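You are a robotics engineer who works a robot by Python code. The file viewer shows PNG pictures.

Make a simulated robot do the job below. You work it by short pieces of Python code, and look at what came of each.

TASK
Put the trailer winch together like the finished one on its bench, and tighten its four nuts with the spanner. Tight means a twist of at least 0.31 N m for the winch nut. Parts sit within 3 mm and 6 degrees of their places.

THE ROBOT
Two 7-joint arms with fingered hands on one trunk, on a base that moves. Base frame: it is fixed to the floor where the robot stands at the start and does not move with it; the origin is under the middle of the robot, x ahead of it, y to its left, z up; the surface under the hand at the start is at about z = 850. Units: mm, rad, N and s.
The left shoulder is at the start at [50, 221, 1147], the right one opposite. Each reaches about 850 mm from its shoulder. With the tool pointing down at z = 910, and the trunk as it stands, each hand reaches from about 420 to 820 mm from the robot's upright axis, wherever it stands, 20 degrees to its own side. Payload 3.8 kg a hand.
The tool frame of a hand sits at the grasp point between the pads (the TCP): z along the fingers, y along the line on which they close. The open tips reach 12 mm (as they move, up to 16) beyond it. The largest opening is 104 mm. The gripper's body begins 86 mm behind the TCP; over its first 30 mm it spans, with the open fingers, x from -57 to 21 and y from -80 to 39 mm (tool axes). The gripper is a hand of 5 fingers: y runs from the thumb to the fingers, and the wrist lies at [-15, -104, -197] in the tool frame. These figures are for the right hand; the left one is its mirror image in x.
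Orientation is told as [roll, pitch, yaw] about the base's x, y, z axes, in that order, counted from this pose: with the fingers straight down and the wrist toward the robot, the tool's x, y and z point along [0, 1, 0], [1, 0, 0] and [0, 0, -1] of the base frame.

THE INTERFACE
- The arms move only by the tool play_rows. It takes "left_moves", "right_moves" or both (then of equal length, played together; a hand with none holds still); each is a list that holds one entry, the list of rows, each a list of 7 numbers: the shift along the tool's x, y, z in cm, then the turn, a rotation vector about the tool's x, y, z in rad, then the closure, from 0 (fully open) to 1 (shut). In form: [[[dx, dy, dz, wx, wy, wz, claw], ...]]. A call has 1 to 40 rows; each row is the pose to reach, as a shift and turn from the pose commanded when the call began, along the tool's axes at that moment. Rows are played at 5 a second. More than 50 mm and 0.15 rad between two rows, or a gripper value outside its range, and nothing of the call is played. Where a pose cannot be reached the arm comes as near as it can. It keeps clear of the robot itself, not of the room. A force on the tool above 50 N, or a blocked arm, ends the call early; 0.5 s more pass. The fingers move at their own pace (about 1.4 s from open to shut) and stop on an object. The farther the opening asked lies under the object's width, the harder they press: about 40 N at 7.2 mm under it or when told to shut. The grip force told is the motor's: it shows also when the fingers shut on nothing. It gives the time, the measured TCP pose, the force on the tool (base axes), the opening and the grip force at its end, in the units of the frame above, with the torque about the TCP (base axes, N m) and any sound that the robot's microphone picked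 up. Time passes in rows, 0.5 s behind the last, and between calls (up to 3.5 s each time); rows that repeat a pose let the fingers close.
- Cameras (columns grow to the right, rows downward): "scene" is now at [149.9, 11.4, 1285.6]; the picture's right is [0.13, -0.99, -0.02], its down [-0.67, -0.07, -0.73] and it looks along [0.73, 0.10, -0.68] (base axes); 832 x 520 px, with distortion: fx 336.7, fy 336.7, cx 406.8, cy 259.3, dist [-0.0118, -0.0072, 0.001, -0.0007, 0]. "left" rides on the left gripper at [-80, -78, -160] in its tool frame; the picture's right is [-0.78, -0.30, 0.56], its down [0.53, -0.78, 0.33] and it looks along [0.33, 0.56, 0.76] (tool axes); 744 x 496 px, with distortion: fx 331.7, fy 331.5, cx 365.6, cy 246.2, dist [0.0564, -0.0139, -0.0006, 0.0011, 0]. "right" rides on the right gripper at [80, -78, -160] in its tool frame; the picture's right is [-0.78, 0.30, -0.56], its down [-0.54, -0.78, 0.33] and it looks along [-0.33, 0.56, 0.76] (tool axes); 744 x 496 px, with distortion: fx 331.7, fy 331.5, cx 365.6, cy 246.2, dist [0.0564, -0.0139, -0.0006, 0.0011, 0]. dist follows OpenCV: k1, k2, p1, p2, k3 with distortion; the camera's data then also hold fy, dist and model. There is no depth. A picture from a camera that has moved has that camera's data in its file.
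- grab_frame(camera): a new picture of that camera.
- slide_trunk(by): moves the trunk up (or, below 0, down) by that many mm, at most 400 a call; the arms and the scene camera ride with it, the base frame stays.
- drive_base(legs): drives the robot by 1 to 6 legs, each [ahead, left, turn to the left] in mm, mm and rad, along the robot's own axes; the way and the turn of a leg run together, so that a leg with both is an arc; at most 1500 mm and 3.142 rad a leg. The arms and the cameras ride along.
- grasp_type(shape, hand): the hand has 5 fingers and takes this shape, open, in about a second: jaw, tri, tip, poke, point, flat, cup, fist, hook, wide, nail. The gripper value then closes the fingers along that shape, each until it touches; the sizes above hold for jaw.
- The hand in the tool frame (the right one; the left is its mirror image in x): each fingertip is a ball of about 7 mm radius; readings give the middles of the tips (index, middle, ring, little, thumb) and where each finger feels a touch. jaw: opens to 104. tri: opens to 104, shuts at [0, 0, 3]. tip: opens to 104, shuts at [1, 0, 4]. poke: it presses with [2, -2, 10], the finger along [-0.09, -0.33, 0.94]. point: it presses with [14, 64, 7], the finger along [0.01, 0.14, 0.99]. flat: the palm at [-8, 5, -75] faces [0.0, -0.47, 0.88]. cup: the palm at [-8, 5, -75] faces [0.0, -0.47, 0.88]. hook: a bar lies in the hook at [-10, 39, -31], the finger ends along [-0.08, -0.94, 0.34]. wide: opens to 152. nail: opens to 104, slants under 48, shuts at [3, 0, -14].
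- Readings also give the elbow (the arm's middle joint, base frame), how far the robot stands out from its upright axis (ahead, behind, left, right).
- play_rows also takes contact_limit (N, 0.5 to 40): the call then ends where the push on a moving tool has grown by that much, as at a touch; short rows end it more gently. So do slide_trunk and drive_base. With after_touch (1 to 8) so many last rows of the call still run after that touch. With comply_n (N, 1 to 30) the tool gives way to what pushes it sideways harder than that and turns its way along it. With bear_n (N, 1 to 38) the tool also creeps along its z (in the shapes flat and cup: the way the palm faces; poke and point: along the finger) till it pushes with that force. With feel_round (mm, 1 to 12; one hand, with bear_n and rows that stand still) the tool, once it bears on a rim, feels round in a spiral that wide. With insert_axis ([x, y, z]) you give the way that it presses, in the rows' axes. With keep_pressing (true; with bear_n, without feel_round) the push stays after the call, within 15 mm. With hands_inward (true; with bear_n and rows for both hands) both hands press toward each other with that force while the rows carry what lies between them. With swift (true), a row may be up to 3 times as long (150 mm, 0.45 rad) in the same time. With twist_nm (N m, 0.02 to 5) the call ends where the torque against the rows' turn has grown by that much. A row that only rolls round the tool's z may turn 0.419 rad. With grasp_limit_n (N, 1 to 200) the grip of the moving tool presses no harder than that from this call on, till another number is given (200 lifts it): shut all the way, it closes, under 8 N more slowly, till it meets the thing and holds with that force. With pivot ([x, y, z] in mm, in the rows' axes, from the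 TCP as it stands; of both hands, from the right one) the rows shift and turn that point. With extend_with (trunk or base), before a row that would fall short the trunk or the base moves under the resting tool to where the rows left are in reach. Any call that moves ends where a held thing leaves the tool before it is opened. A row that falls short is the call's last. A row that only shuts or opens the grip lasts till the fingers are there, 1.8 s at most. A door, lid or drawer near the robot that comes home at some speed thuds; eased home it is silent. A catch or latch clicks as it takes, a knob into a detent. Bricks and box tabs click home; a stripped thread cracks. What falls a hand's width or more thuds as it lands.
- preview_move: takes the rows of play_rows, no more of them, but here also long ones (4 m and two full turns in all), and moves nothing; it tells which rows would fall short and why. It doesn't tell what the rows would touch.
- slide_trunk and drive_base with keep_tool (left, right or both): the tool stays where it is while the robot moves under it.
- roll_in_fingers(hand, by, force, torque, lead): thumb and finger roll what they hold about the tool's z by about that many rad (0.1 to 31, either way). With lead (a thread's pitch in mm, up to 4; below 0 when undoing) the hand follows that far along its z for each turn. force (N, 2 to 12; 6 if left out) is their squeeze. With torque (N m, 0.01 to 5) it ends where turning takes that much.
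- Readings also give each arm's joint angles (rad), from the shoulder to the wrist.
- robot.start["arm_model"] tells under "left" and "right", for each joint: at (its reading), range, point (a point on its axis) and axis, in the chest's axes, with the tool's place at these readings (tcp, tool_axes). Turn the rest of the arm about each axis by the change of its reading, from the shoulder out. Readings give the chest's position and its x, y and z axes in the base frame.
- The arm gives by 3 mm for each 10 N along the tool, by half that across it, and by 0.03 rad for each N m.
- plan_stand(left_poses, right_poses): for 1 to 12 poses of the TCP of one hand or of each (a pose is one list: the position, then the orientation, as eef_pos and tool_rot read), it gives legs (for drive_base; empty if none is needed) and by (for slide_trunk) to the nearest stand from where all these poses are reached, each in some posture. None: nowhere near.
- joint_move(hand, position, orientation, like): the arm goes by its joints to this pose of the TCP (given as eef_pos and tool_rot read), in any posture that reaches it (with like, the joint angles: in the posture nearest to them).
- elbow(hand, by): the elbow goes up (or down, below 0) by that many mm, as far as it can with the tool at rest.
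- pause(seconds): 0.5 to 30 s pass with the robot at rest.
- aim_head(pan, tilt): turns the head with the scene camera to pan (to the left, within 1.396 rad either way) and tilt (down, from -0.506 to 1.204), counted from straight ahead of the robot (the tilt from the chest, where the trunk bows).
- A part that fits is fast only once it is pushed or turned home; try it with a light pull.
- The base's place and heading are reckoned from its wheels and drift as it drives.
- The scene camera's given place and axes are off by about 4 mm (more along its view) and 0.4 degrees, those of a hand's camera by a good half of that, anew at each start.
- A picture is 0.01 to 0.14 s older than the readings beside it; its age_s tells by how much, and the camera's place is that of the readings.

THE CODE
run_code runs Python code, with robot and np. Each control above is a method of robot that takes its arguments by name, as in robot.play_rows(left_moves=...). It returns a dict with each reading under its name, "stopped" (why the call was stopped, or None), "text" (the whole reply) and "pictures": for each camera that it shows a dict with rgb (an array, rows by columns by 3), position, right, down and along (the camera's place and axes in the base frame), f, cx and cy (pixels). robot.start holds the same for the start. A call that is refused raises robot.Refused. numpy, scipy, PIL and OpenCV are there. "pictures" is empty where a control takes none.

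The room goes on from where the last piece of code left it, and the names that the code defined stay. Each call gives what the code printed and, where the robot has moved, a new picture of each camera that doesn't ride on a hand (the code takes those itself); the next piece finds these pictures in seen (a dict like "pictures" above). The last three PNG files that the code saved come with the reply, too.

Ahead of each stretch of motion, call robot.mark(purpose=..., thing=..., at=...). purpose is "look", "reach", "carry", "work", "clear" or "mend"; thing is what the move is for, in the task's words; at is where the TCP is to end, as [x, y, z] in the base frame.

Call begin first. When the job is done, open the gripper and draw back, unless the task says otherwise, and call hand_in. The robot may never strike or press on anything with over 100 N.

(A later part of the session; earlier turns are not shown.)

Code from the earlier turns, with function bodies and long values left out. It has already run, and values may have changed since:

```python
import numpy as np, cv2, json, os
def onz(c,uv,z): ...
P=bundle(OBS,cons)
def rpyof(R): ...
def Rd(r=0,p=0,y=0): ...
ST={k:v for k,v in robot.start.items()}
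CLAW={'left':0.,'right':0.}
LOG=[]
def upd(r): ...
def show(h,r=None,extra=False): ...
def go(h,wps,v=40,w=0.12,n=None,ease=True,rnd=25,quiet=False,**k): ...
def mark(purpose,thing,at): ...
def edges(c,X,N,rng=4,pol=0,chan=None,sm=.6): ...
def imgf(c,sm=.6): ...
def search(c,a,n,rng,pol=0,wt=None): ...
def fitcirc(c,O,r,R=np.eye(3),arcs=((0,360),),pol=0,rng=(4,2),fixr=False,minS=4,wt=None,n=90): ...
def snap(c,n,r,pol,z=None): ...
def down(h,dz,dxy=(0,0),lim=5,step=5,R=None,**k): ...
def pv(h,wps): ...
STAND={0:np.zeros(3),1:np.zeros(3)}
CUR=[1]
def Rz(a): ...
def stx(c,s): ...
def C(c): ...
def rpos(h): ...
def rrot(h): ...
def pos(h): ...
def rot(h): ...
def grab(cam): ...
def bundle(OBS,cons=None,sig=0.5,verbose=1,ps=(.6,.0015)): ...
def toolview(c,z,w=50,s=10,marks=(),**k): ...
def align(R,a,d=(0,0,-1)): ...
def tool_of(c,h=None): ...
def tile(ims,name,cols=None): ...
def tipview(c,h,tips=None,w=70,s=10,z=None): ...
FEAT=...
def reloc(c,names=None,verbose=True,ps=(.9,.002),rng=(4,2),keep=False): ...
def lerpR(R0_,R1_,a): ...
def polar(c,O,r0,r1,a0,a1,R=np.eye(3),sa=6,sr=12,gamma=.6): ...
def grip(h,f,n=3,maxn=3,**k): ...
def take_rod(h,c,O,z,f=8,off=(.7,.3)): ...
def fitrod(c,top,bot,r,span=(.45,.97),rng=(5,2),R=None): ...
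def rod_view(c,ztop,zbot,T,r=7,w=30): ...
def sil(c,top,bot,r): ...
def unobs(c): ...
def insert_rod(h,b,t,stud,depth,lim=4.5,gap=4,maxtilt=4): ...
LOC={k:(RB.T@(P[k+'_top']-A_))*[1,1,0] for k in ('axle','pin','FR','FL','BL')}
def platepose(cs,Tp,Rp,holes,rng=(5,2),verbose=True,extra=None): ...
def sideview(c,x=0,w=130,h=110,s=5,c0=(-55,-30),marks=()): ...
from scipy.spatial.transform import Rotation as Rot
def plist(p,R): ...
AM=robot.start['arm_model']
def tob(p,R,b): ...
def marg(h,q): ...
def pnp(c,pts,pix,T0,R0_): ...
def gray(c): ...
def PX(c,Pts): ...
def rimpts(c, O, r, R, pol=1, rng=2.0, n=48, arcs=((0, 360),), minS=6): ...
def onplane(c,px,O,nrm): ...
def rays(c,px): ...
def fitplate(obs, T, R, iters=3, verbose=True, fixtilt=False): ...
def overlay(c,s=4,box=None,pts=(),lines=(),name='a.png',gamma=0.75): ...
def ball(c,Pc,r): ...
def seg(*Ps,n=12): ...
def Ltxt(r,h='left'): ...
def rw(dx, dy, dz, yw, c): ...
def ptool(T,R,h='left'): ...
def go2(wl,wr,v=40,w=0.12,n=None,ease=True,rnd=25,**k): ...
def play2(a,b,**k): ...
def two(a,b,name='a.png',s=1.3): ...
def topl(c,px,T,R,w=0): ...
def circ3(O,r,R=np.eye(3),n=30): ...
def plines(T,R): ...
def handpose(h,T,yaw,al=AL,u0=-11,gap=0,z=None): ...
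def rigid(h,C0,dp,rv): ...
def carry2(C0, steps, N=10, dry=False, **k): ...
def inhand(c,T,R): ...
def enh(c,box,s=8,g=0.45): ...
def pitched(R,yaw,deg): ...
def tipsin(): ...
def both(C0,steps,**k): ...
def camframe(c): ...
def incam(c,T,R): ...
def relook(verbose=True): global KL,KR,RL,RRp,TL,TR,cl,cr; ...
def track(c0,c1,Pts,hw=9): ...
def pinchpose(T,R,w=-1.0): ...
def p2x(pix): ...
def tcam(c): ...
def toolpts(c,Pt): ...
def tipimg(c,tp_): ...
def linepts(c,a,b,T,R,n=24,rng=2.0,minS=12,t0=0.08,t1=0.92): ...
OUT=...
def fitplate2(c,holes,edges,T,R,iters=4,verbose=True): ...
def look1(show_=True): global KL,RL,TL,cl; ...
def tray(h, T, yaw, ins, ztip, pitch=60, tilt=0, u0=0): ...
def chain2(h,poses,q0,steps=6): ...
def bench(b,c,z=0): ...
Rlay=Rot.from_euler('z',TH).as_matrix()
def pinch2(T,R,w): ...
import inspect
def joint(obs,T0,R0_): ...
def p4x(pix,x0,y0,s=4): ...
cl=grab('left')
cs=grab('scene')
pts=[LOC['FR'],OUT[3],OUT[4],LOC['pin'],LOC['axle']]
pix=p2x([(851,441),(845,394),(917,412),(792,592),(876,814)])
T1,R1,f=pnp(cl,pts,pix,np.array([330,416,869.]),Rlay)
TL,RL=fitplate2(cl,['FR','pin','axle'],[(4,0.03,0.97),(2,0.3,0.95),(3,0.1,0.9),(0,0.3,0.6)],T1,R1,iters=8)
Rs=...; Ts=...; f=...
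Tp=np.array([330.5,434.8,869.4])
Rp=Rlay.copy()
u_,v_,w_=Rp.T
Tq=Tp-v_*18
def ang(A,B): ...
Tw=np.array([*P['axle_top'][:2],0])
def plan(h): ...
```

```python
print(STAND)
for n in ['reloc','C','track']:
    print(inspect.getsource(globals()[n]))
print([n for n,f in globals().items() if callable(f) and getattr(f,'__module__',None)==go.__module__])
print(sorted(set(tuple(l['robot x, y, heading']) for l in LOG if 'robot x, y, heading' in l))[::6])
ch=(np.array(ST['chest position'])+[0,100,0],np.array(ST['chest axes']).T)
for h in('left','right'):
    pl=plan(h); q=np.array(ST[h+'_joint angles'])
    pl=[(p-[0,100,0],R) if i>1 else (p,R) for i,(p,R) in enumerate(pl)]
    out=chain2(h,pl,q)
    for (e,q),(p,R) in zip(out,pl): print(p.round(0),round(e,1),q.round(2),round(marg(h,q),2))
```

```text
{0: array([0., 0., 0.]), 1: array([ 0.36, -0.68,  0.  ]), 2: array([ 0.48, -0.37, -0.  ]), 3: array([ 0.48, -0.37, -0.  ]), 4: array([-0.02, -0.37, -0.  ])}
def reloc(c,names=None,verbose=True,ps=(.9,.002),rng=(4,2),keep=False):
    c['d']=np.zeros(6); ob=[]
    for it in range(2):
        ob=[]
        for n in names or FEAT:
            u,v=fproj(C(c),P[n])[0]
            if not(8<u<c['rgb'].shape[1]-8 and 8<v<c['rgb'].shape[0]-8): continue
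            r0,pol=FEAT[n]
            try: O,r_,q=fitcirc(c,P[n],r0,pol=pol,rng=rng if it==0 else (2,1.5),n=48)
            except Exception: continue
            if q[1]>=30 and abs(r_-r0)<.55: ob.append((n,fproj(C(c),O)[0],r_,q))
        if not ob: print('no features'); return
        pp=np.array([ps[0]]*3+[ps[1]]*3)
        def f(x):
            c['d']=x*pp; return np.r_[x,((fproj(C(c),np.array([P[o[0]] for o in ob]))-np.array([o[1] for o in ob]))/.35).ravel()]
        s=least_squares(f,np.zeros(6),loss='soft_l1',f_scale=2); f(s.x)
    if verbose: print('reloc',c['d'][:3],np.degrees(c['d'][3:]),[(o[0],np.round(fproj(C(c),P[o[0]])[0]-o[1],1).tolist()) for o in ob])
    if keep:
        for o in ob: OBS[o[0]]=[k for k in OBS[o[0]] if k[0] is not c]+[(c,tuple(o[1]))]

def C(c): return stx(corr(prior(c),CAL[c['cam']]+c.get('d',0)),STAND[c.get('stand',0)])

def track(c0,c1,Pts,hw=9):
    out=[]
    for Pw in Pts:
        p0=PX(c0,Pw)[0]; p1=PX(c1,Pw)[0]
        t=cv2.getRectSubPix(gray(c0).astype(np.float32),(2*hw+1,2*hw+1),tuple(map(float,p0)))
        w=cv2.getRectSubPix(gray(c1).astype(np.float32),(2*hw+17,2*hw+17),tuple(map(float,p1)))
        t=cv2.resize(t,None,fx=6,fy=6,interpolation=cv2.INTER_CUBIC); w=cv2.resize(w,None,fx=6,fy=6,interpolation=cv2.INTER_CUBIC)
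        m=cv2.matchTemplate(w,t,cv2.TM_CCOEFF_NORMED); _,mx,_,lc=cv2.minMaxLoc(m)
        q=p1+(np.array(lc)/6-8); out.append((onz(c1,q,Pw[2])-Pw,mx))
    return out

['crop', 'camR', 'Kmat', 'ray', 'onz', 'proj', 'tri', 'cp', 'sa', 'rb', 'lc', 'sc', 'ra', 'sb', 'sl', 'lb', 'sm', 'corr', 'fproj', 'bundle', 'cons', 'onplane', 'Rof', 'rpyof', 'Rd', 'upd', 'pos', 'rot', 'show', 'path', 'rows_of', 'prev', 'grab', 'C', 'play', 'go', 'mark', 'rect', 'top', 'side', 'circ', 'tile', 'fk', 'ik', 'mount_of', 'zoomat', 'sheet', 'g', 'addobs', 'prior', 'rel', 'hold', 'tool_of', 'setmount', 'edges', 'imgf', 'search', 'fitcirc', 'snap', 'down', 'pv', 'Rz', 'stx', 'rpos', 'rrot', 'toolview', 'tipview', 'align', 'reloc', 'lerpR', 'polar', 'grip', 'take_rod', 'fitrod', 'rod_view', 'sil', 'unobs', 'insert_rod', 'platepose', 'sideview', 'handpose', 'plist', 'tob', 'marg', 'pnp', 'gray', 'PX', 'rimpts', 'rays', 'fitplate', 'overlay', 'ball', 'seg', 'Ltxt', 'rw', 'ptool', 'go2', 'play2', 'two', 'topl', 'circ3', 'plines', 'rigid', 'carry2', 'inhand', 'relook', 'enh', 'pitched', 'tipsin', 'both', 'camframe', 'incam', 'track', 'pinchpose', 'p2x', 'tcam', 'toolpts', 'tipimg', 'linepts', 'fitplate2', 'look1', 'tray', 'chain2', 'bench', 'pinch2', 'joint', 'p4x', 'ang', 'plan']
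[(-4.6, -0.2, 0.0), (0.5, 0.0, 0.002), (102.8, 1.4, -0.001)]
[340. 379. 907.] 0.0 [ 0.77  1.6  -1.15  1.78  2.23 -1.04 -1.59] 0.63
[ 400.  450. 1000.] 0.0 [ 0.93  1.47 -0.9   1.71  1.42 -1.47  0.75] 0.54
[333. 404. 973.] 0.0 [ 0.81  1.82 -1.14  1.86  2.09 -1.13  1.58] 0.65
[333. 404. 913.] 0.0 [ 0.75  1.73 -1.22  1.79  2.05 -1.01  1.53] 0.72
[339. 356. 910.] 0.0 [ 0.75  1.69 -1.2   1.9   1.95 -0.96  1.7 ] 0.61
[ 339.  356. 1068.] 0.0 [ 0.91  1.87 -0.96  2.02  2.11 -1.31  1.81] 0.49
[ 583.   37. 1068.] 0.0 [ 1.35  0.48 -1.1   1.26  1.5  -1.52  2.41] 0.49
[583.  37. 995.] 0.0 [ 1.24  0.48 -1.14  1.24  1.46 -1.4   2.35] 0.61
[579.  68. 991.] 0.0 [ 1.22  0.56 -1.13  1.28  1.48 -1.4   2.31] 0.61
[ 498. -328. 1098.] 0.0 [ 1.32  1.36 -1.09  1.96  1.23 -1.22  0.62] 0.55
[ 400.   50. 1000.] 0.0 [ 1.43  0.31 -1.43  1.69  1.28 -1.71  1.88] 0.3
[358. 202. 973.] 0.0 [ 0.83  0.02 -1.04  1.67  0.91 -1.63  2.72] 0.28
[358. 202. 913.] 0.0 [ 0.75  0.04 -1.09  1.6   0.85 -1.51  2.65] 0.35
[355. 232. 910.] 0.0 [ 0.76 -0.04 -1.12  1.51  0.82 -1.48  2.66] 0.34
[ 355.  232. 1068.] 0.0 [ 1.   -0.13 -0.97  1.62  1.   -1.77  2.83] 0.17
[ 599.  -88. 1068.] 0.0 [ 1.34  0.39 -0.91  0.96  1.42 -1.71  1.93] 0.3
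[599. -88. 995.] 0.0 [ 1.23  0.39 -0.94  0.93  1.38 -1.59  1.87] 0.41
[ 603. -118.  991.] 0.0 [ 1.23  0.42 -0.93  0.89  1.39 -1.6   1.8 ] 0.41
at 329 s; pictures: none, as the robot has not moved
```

```python
mark('reach','top plate',tray('left',Tp,7.25,-14,920)[0])
wl=[(pos('left')+[0,5,45],None,0.5),(np.array([385,400,1000.]),Rd(0,30,30),0)]
wr=[(np.array([385,-30,1050.]),Rd(0,30,-30),0)]
print(go2(wl,wr,v=38,w=0.135,dry=True).split('\n')[:3])
r=go2(wl,wr,v=38,w=0.135,grasp_limit_n=12)
cs0=grab('scene')
r=upd(robot.drive_base(legs=[[0,100,0]])); print(r['stopped'],r['robot x, y, heading'])
for h in('left','right'):
    upd(robot.grasp_type(shape='jaw',hand=h)); CLAW[h]=0
STAND[5]=STAND[4].copy(); CUR[0]=5
cs=grab('scene'); cl=grab('left'); cr=grab('right')
reloc(cs0); reloc(cs); reloc(cr); reloc(cl)
show('left',None,True); show('right',None,True)
overlay(cs,2,None,[([P[k] for k in FEAT],(255,0,0))],plines(Tp,Rp),'a.png')
```

```text
['every row is in reach', 'left fingertips at the last pose, as now bent (base frame): [[398.0, 410.0, 986.0], [397.0, 420.0, 1043.0], [390.0, 434.0, 1051.0], [387.0, 445.0, 1057.0], [366.0, 391.0, 1008.0]]', 'right fingertips at the last pose, as now bent (base frame): [[404.0, -39.0, 1032.0], [397.0, -46.0, 1093.0], [390.0, -60.0, 1101.0], [387.0, -71.0, 1108.0], [360.0, -14.0, 1062.0]]']
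left t 333.2 pos [384.0, 401.2, 1000.3] rot [-0.1 29.7 30. ] F [0.0, 0.1, 0.1] T [0.0, -0.02, 0.02] w 93.6 g 0.1 stopped None
   | left joints allow a turn about the tool's z of: [2.094, -0.698]
   | right joints allow a turn about the tool's z of: [1.92, -4.189]
right t 333.2 pos [385.2, -28.6, 1049.6] rot [  0.1  29.8 -30. ] F [-0.4, 0.5, -0.3] T [-0.01, 0.02, -0.02] w 91.1 g 0.0 stopped None
   | left joints allow a turn about the tool's z of: [2.094, -0.698]
   | right joints allow a turn about the tool's z of: [1.92, -4.189]
None [-0.5, 102.9, 0.002]
reloc [0.12 0.17 0.03] [-0.05  0.04  0.03] [('axle_top', [0.3, -0.1]), ('pin_top', [0.1, 0.1]), ('FR_top', [-0.3, -0.2]), ('boltFL', [-0.2, 0.1]), ('boltBR', [0.2, 0.1])]
reloc [-0.09  0.17 -0.02] [-0.05  0.01  0.02] [('axle_top', [0.0, -0.2]), ('FL_top', [0.1, -0.0]), ('BL_top', [-0.2, 0.1]), ('boltFL', [-0.3, 0.0]), ('boltBL', [0.4, 0.2])]
reloc [-0.11  1.18 -0.55] [-0.04  0.06 -0.05] [('axle_top', [0.1, 0.1]), ('FR_top', [0.1, 0.1]), ('FL_top', [-0.3, -0.0]), ('boltFL', [0.0, 0.2]), ('boltFR', [0.3, -0.3])]
no features
left t 336.1 pos [383.8, 500.7, 999.4] rot [-0.1 29.6 29.9] F [-1.3, 0.3, -0.4] T [-0.01, -0.01, 0.03] w 94.5 g 0.1 stopped None
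   tips [[-5.7, 58.7, 2.1], [11.2, 59.0, 3.9], [26.3, 59.3, 0.7], [42.8, 56.7, -18.8], [-0.3, -58.9, 0.6]] q [0.789, 1.494, -0.775, 1.892, 1.407, -1.477, 0.904]
right t 336.1 pos [384.1, 70.4, 1049.0] rot [  0.1  29.9 -29.9] F [0.0, 0.3, -0.8] T [0.01, 0.01, -0.02] w 92.1 g 0.0 stopped None
   tips [[4.8, 58.1, 1.6], [-10.9, 52.4, 4.6], [-27.2, 52.6, 1.2], [-44.0, 47.2, -14.1], [-0.2, -60.1, 1.2]] q [1.456, 0.564, -1.325, 1.932, 1.37, -1.799, 1.843]
at 336 s; pictures: scene, a.png
```

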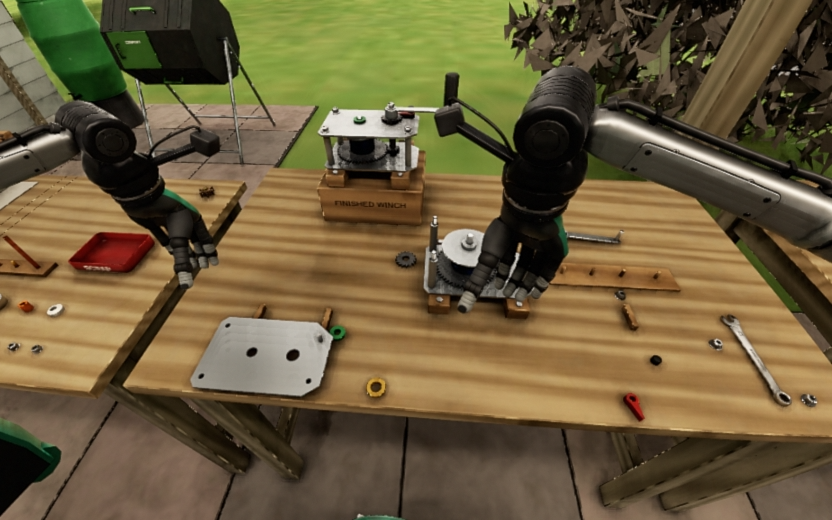

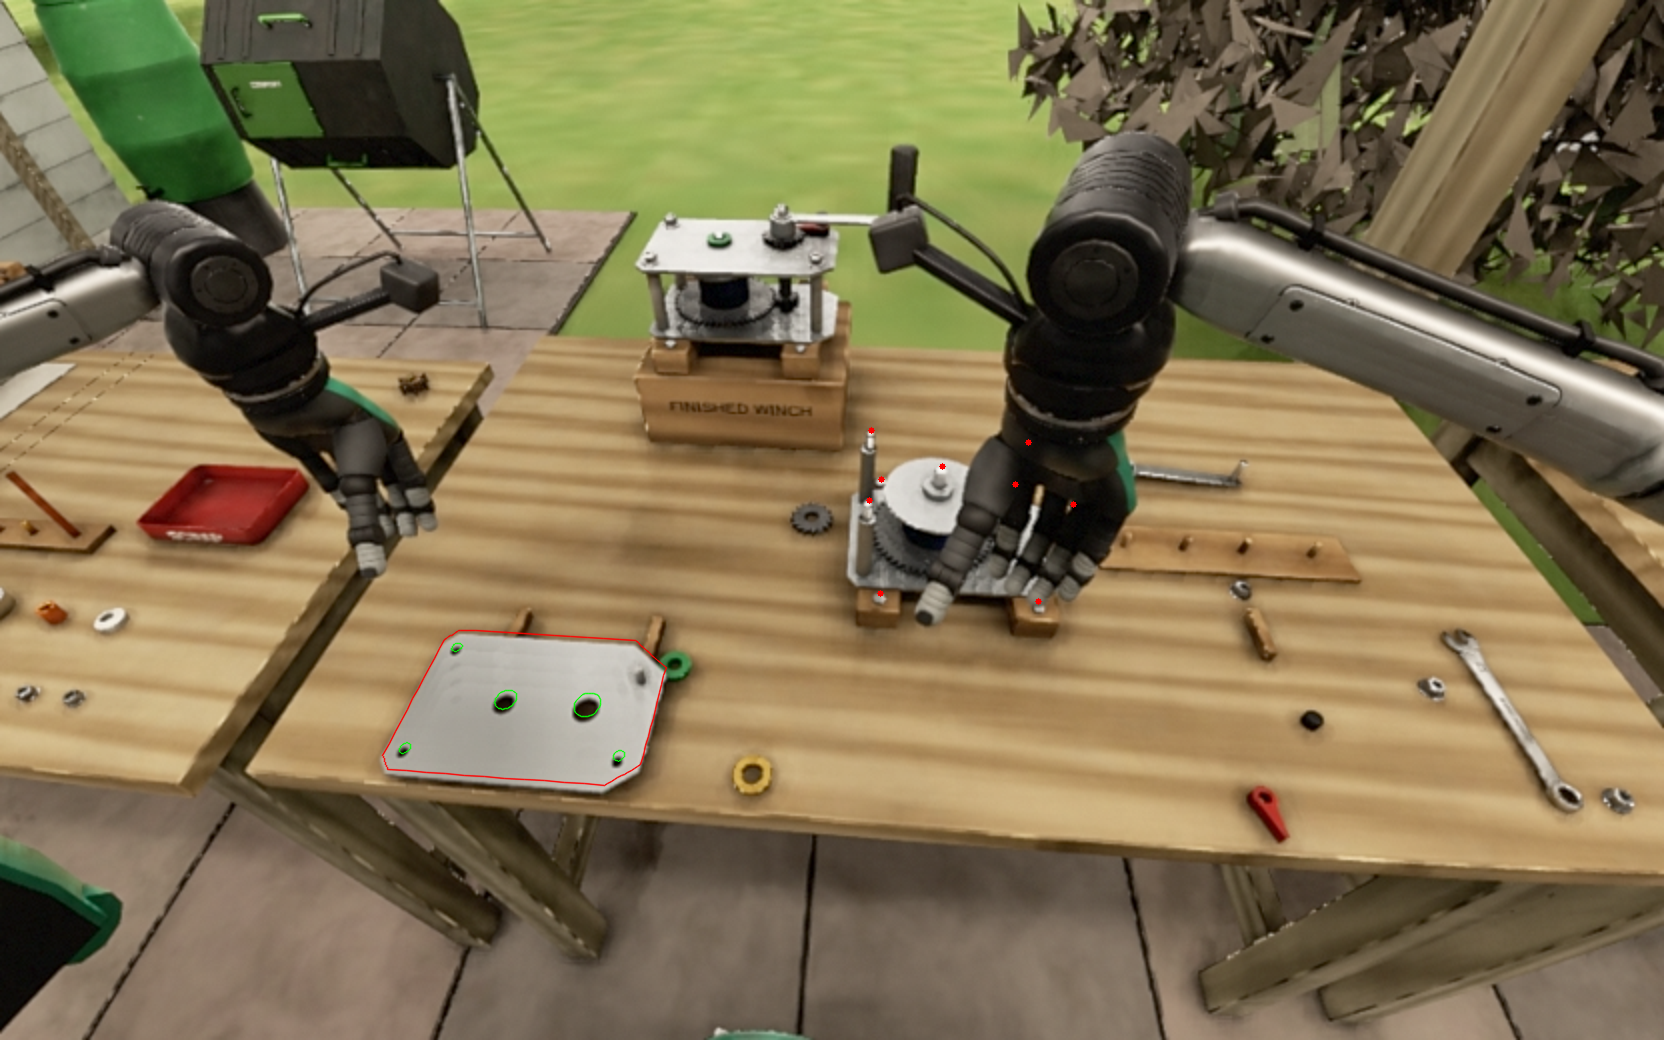

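```python
Tp=np.array([329.5,434.5,869.4]); Tq=Tp-v_*18
pl,Rl=tray('left',Tp,7.25,-15,893); pr,Rr=tray('right',Tq,7.25,-15,893)
wl=[(pl+[0,8,35],Rl,0),(pl,Rl,0)]; wr=[(pr+[0,-15,45],Rr,0),(pr,Rr,0)]
print(go2(wl,wr,v=38,w=0.13,dry=True).split('\n')[:3])
r=go2(wl,wr,v=38,w=0.13)
cl=grab('left'); cr=grab('right'); cs=grab('scene')
overlay(cl,2,None,[],plines(Tp,Rp),'a.png',gamma=0.8); overlay(cr,2,None,[],plines(Tp,Rp),'b.png',gamma=0.8)
show('left',None,True); show('right',None,True)
```

```text
['every row is in reach', 'left fingertips at the last pose, as now bent (base frame): [[334.0, 533.0, 894.0], [317.0, 529.0, 893.0], [301.0, 531.0, 895.0], [283.0, 544.0, 906.0], [336.0, 475.0, 997.0]]', 'right fingertips at the last pose, as now bent (base frame): [[366.0, 275.0, 895.0], [350.0, 275.0, 893.0], [334.0, 269.0, 895.0], [321.0, 252.0, 907.0], [354.0, 333.0, 998.0]]']
left t 341.2 pos [331.8, 505.8, 946.3] rot [ 0.2 60.1 97.5] F [-0.9, 0.1, 0.0] T [0.02, 0.0, 0.0] w 94.5 g 0.0 stopped None
   | left joints allow a turn about the tool's z of: [1.745, -1.396]
   | right joints allow a turn about the tool's z of: [0.698, -6.283]
right t 341.2 pos [358.3, 302.2, 945.5] rot [ -0.1  59.9 -82.9] F [-0.1, -0.1, -0.1] T [0.0, 0.02, -0.01] w 95.0 g 0.0 stopped None
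   | left joints allow a turn about the tool's z of: [1.745, -1.396]
   | right joints allow a turn about the tool's z of: [0.698, -6.283]
left t 341.2 pos [331.8, 505.8, 946.3] rot [ 0.2 60.1 97.5] F [-0.9, 0.1, 0.0] T [0.02, 0.0, 0.0] w 94.5 g 0.0 stopped None
   | left joints allow a turn about the tool's z of: [1.745, -1.396]
   | right joints allow a turn about the tool's z of: [0.698, -6.283]
   tips [[-5.7, 58.7, 2.1], [11.2, 59.0, 3.9], [26.3, 59.3, 0.7], [42.8, 56.7, -18.8], [-0.3, -58.9, 0.6]] q [0.628, 1.801, -1.061, 1.831, 2.115, -1.042, 1.532]
right t 341.2 pos [358.3, 302.2, 945.5] rot [ -0.1  59.9 -82.9] F [-0.1, -0.1, -0.1] T [0.0, 0.02, -0.01] w 95.0 g 0.0 stopped None
   | left joints allow a turn about the tool's z of: [1.745, -1.396]
   | right joints allow a turn about the tool's z of: [0.698, -6.283]
   tips [[4.8, 58.1, 1.6], [-11.1, 59.0, 4.9], [-28.1, 60.0, -0.2], [-42.6, 57.2, -18.7], [-0.2, -60.1, 1.2]] q [1.094, 0.145, -1.367, 1.639, 1.173, -1.326, 2.84]
at 341 s; pictures: scene, a.png, b.png
```

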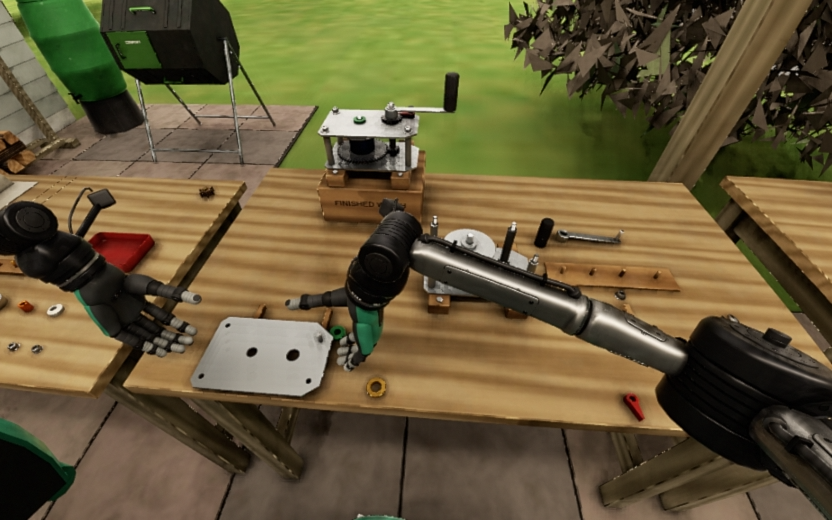

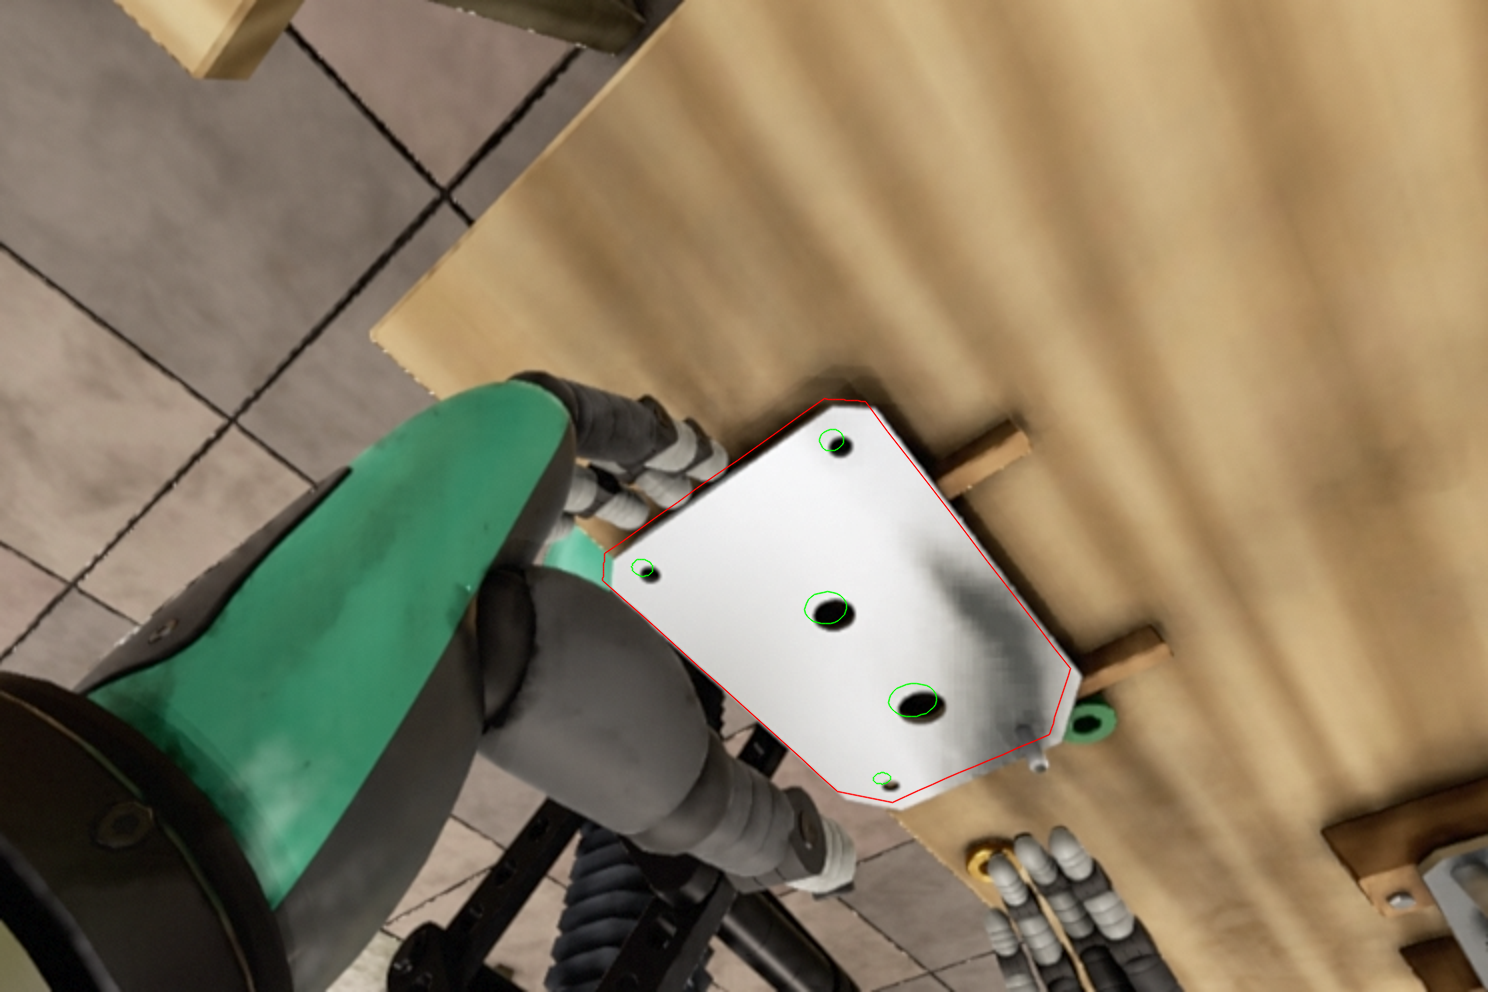

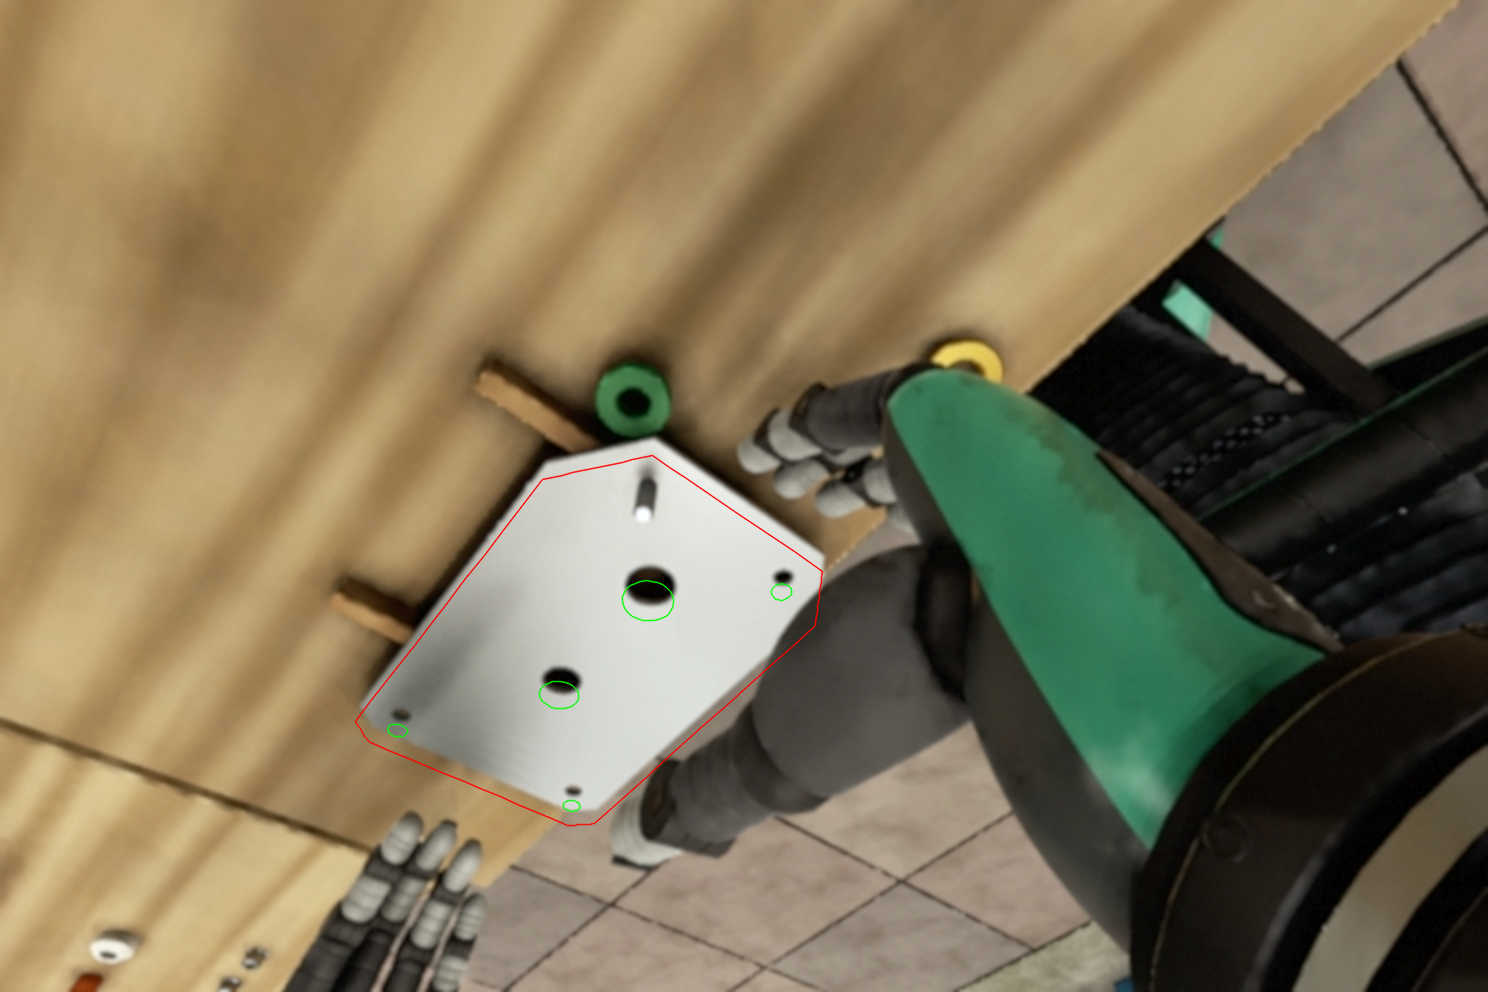

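```python
names=['BL','FL','axle','pin','FR']
T1,R1,f=pnp(cl,[LOC[k] for k in names],p2x([(840,446),(650,574),(834,614),(922,707),(890,785)]),Tp,Rp)
TLl,RLl=fitplate2(cl,names,[(0,.05,.95),(6,.05,.95),(4,.05,.3),(3,.1,.9)],T1,R1,iters=6)
T1,R1,f=pnp(cr,[LOC[k] for k in names],p2x([(401,715),(573,791),(561,680),(651,585),(783,577)]),Tp,Rp)
TLr,RLr=fitplate2(cr,names,[(0,.05,.95),(2,.05,.95),(1,.1,.9),(6,.1,.9)],T1,R1,iters=6)
Ts,Rs=fitplate2(cs,names,[(0,.05,.95),(6,.05,.95),(4,.05,.95)],Tp-[2,0,0],Rp,iters=8)
overlay(cl,3,(200,150,650,496),[],plines(TLl,RLl)+[(ball(cl,pos(h)+rot(h)@np.array(t),6.5),(0,255,255)) for h in('left','right') for t in ST[h+'_fingertips'][:3]],'a.png',gamma=0.8)
overlay(cr,3,(100,150,550,496),[],plines(TLr,RLr)+[(ball(cr,pos(h)+rot(h)@np.array(t),6.5),(0,255,255)) for h in('left','right') for t in ST[h+'_fingertips'][:3]],'b.png',gamma=0.8)
for h,c in(('left',cl),('right',cr)): print(h,camframe(c)[0].round(1))
```

```text
plate [331.79 431.54 872.56] [-0.26 -0.22  7.48] rms 0.14 [('BL', 48), ('FL', 48), ('axle', 48), ('pin', 48), ('FR', 48)] [(0, 24), (6, 24), (4, 24), (3, 24)]
plate [332.58 430.21 865.23] [-0.28 -0.04  7.21] rms 0.18 [('BL', 48), ('FL', 48), ('axle', 48), ('pin', 48), ('FR', 48)] [(0, 24), (2, 24), (1, 24), (6, 9)]
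plate [326.18 434.26 868.97] [ 0.08 -0.01  6.81] rms 0.16 [('BL', 48), ('FL', 48), ('axle', 48), ('pin', 48), ('FR', 48)] [(0, 24), (6, 24), (4, 24)]
left [ 399.3  612.1 1090.4]
right [ 452.1  214.5 1095.1]
at 341 s; pictures: a.png, b.png
```

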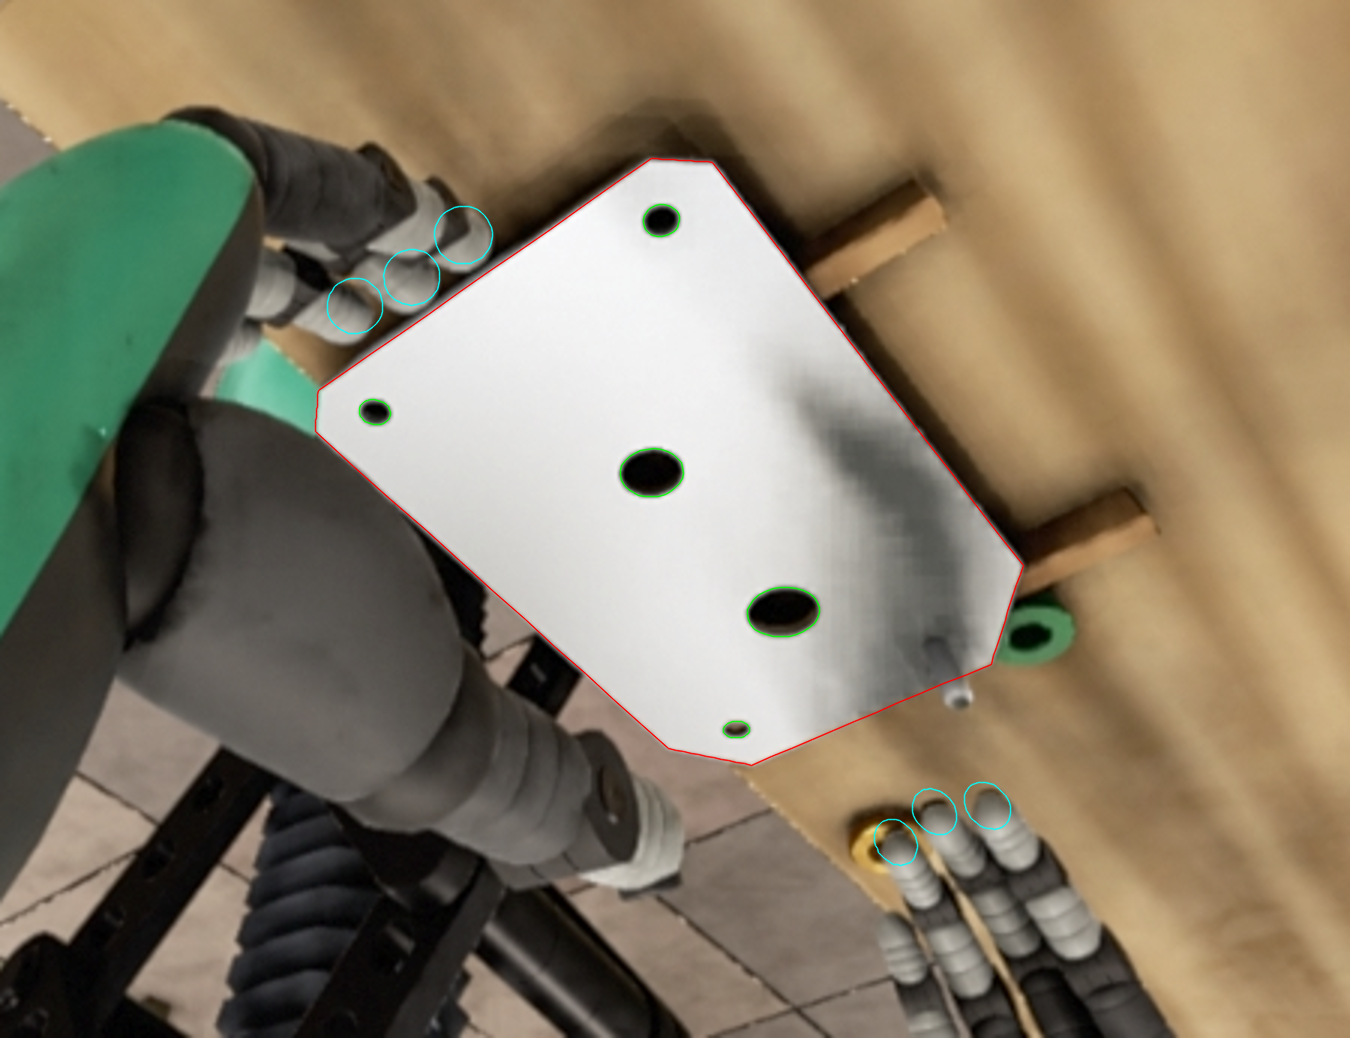

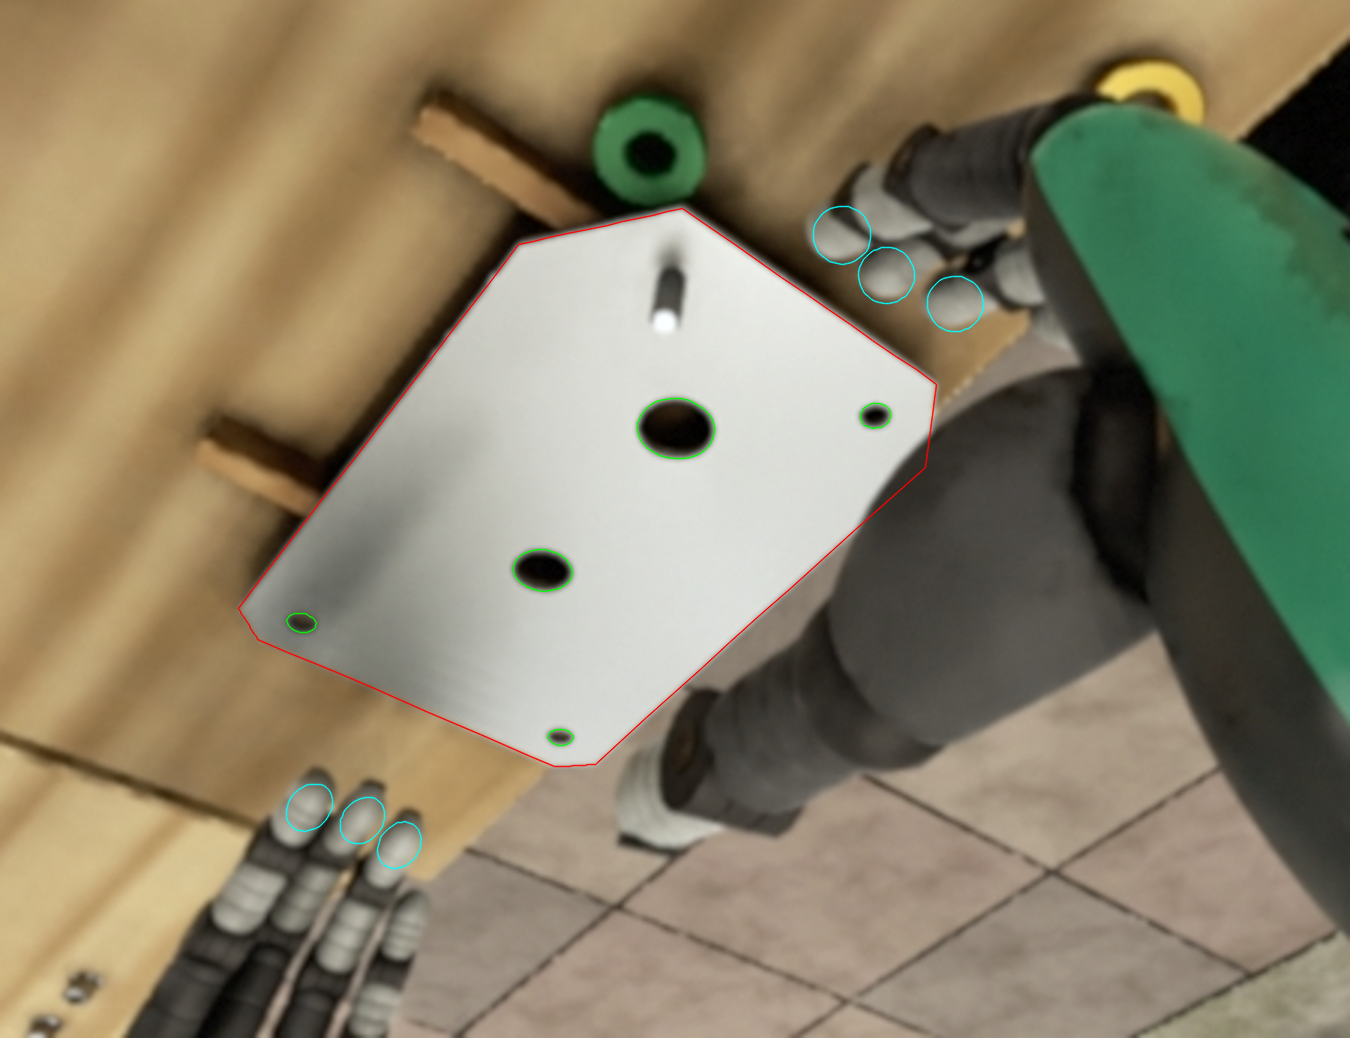

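```python
for c,T,R,px,x0,y0 in((cr,TLr,RLr,[(417,128),(438,104),(555,222),(590,210),(200,452),(215,430),(650,152)],100,150),(cl,TLl,RLl,[(1128,490),(1145,520),(1020,562),(1025,592),(918,180),(935,210)],200,150)):
    for q in p4x(px,x0,y0,3):
        print(c['cam'],(R.T@(onz(c,q,T[2]-4)-T)).round(1))
```

```text
right [ 101.1 -104.7   -4.6]
right [ 100.2 -113.2   -4.6]
right [  61.8 -103.6   -4.6]
right [  56.7 -112.1   -4.6]
right [100.8  22.1  -4. ]
right [100.8  12.   -4. ]
right [  53.9 -134.7   -4.7]
left [101.5 -90.4  -4.8]
left [ 100.7 -104.3   -4.9]
left [ 65.7 -99.1  -4.7]
left [  61.3 -111.8   -4.8]
left [101.5  33.8  -4.2]
left [100.9  24.   -4.3]
at 341 s; pictures: none, as the robot has not moved
```

```python
Tl=np.array([331.5,431.0,869.4]); Tr=np.array([333.0,429.5,869.4])
YAW=7.3
mark('work','top plate',tray('left',Tl,YAW,7.5,871.5)[0])
wl=[(*tray('left',Tl,YAW,-13,872),0),(*tray('left',Tl,YAW,7.5,871.5),0)]
wr=[(*tray('right',Tr-v_*14,YAW,-16,878),0),(*tray('right',Tr-v_*14,YAW,-15,866),0)]
r=go2(wl,wr,v=6,rnd=4,contact_limit=14)
cl=grab('left'); cr=grab('right')
def refit(c,T,R,sh=(0,),edges=None,holes=None,verbose=True):
    best=None
    for s in sh:
        try:
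            import io,contextlib
            b=io.StringIO()
            with contextlib.redirect_stdout(b): T1,R1=fitplate2(c,holes or names,edges or EDGS[c['cam']],T+np.array(s),R,iters=5)
            rms=float(b.getvalue().split('rms')[1].split()[0])
            if best is None or rms<best[0]: best=(rms,T1,R1,b.getvalue())
        except Exception as e: pass
    if verbose: print(c['cam'],best[3].strip())
    return best[1],best[2]
EDGS={'left':[(0,.05,.95),(6,.05,.95),(4,.05,.3),(3,.1,.9)],'right':[(0,.05,.95),(2,.05,.95),(1,.1,.9),(6,.1,.9)]}
TLl,RLl=refit(cl,TLl,RLl,[-v_*k for k in(8,11,14,17)]); TLr,RLr=refit(cr,TLr,RLr,[-v_*k for k in(8,11,14,17)])
def tipl(c): return [(ball(c,pos(h)+rot(h)@np.array(t),6),(0,255,255)) for h in('left','right') for t in ST[h+'_fingertips'][:3]]
overlay(cl,3,(200,150,650,496),[],plines(TLl,RLl)+tipl(cl),'a.png',gamma=0.8)
overlay(cr,3,(100,150,550,496),[],plines(TLr,RLr)+tipl(cr),'b.png',gamma=0.8)
def tipsp(h,T,R): return [(R.T@(pos(h)+rot(h)@np.array(t)-T)).round(1).tolist() for t in ST[h+'_fingertips'][:4]]
print(tipsp('left',TLl,RLl),tipsp('right',TLr,RLr))
```

```text
left t 343.9 pos [335.9, 479.5, 925.3] rot [ 0.2 59.6 97.6] F [0.3, 3.2, 2.9] T [0.23, 0.05, -0.05] w 94.9 g 0.1 stopped None
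   | left_touch: [-, [10.7, 59.8, 10.9], -, -, -]
   | left joints allow a turn about the tool's z of: [1.571, -1.745]
   | right joints allow a turn about the tool's z of: [0.873, -6.283]
right t 343.9 pos [360.6, 299.7, 919.5] rot [ -0.2  59.8 -82.8] F [0.8, -0.4, 0.4] T [0.0, -0.02, -0.02] w 95.0 g 0.0 stopped None
   | left_touch: [-, [10.7, 59.8, 10.9], -, -, -]
   | left joints allow a turn about the tool's z of: [1.571, -1.745]
   | right joints allow a turn about the tool's z of: [0.873, -6.283]
left plate [333.21 421.93 873.14] [-0.3  -0.23  7.67] rms 0.35 [('BL', 48), ('FL', 48), ('axle', 48), ('pin', 48), ('FR', 48)] [(0, 24), (6, 23), (4, 15), (3, 24)]
right plate [334.39 419.49 865.43] [-0.32 -0.01  7.4 ] rms 0.2 [('BL', 48), ('FL', 48), ('axle', 48), ('pin', 48), ('FR', 26)] [(0, 24), (2, 23), (1, 24), (6, 9)]
[[16.3, 83.9, 0.8], [-0.6, 82.6, -0.3], [-15.7, 85.6, 1.2], [-32.1, 101.1, 13.4]] [[15.3, -150.6, 2.2], [-0.6, -148.2, -0.2], [-17.6, -153.1, 1.5], [-32.1, -167.7, 13.2]]
at 344 s; pictures: scene, a.png, b.png
```

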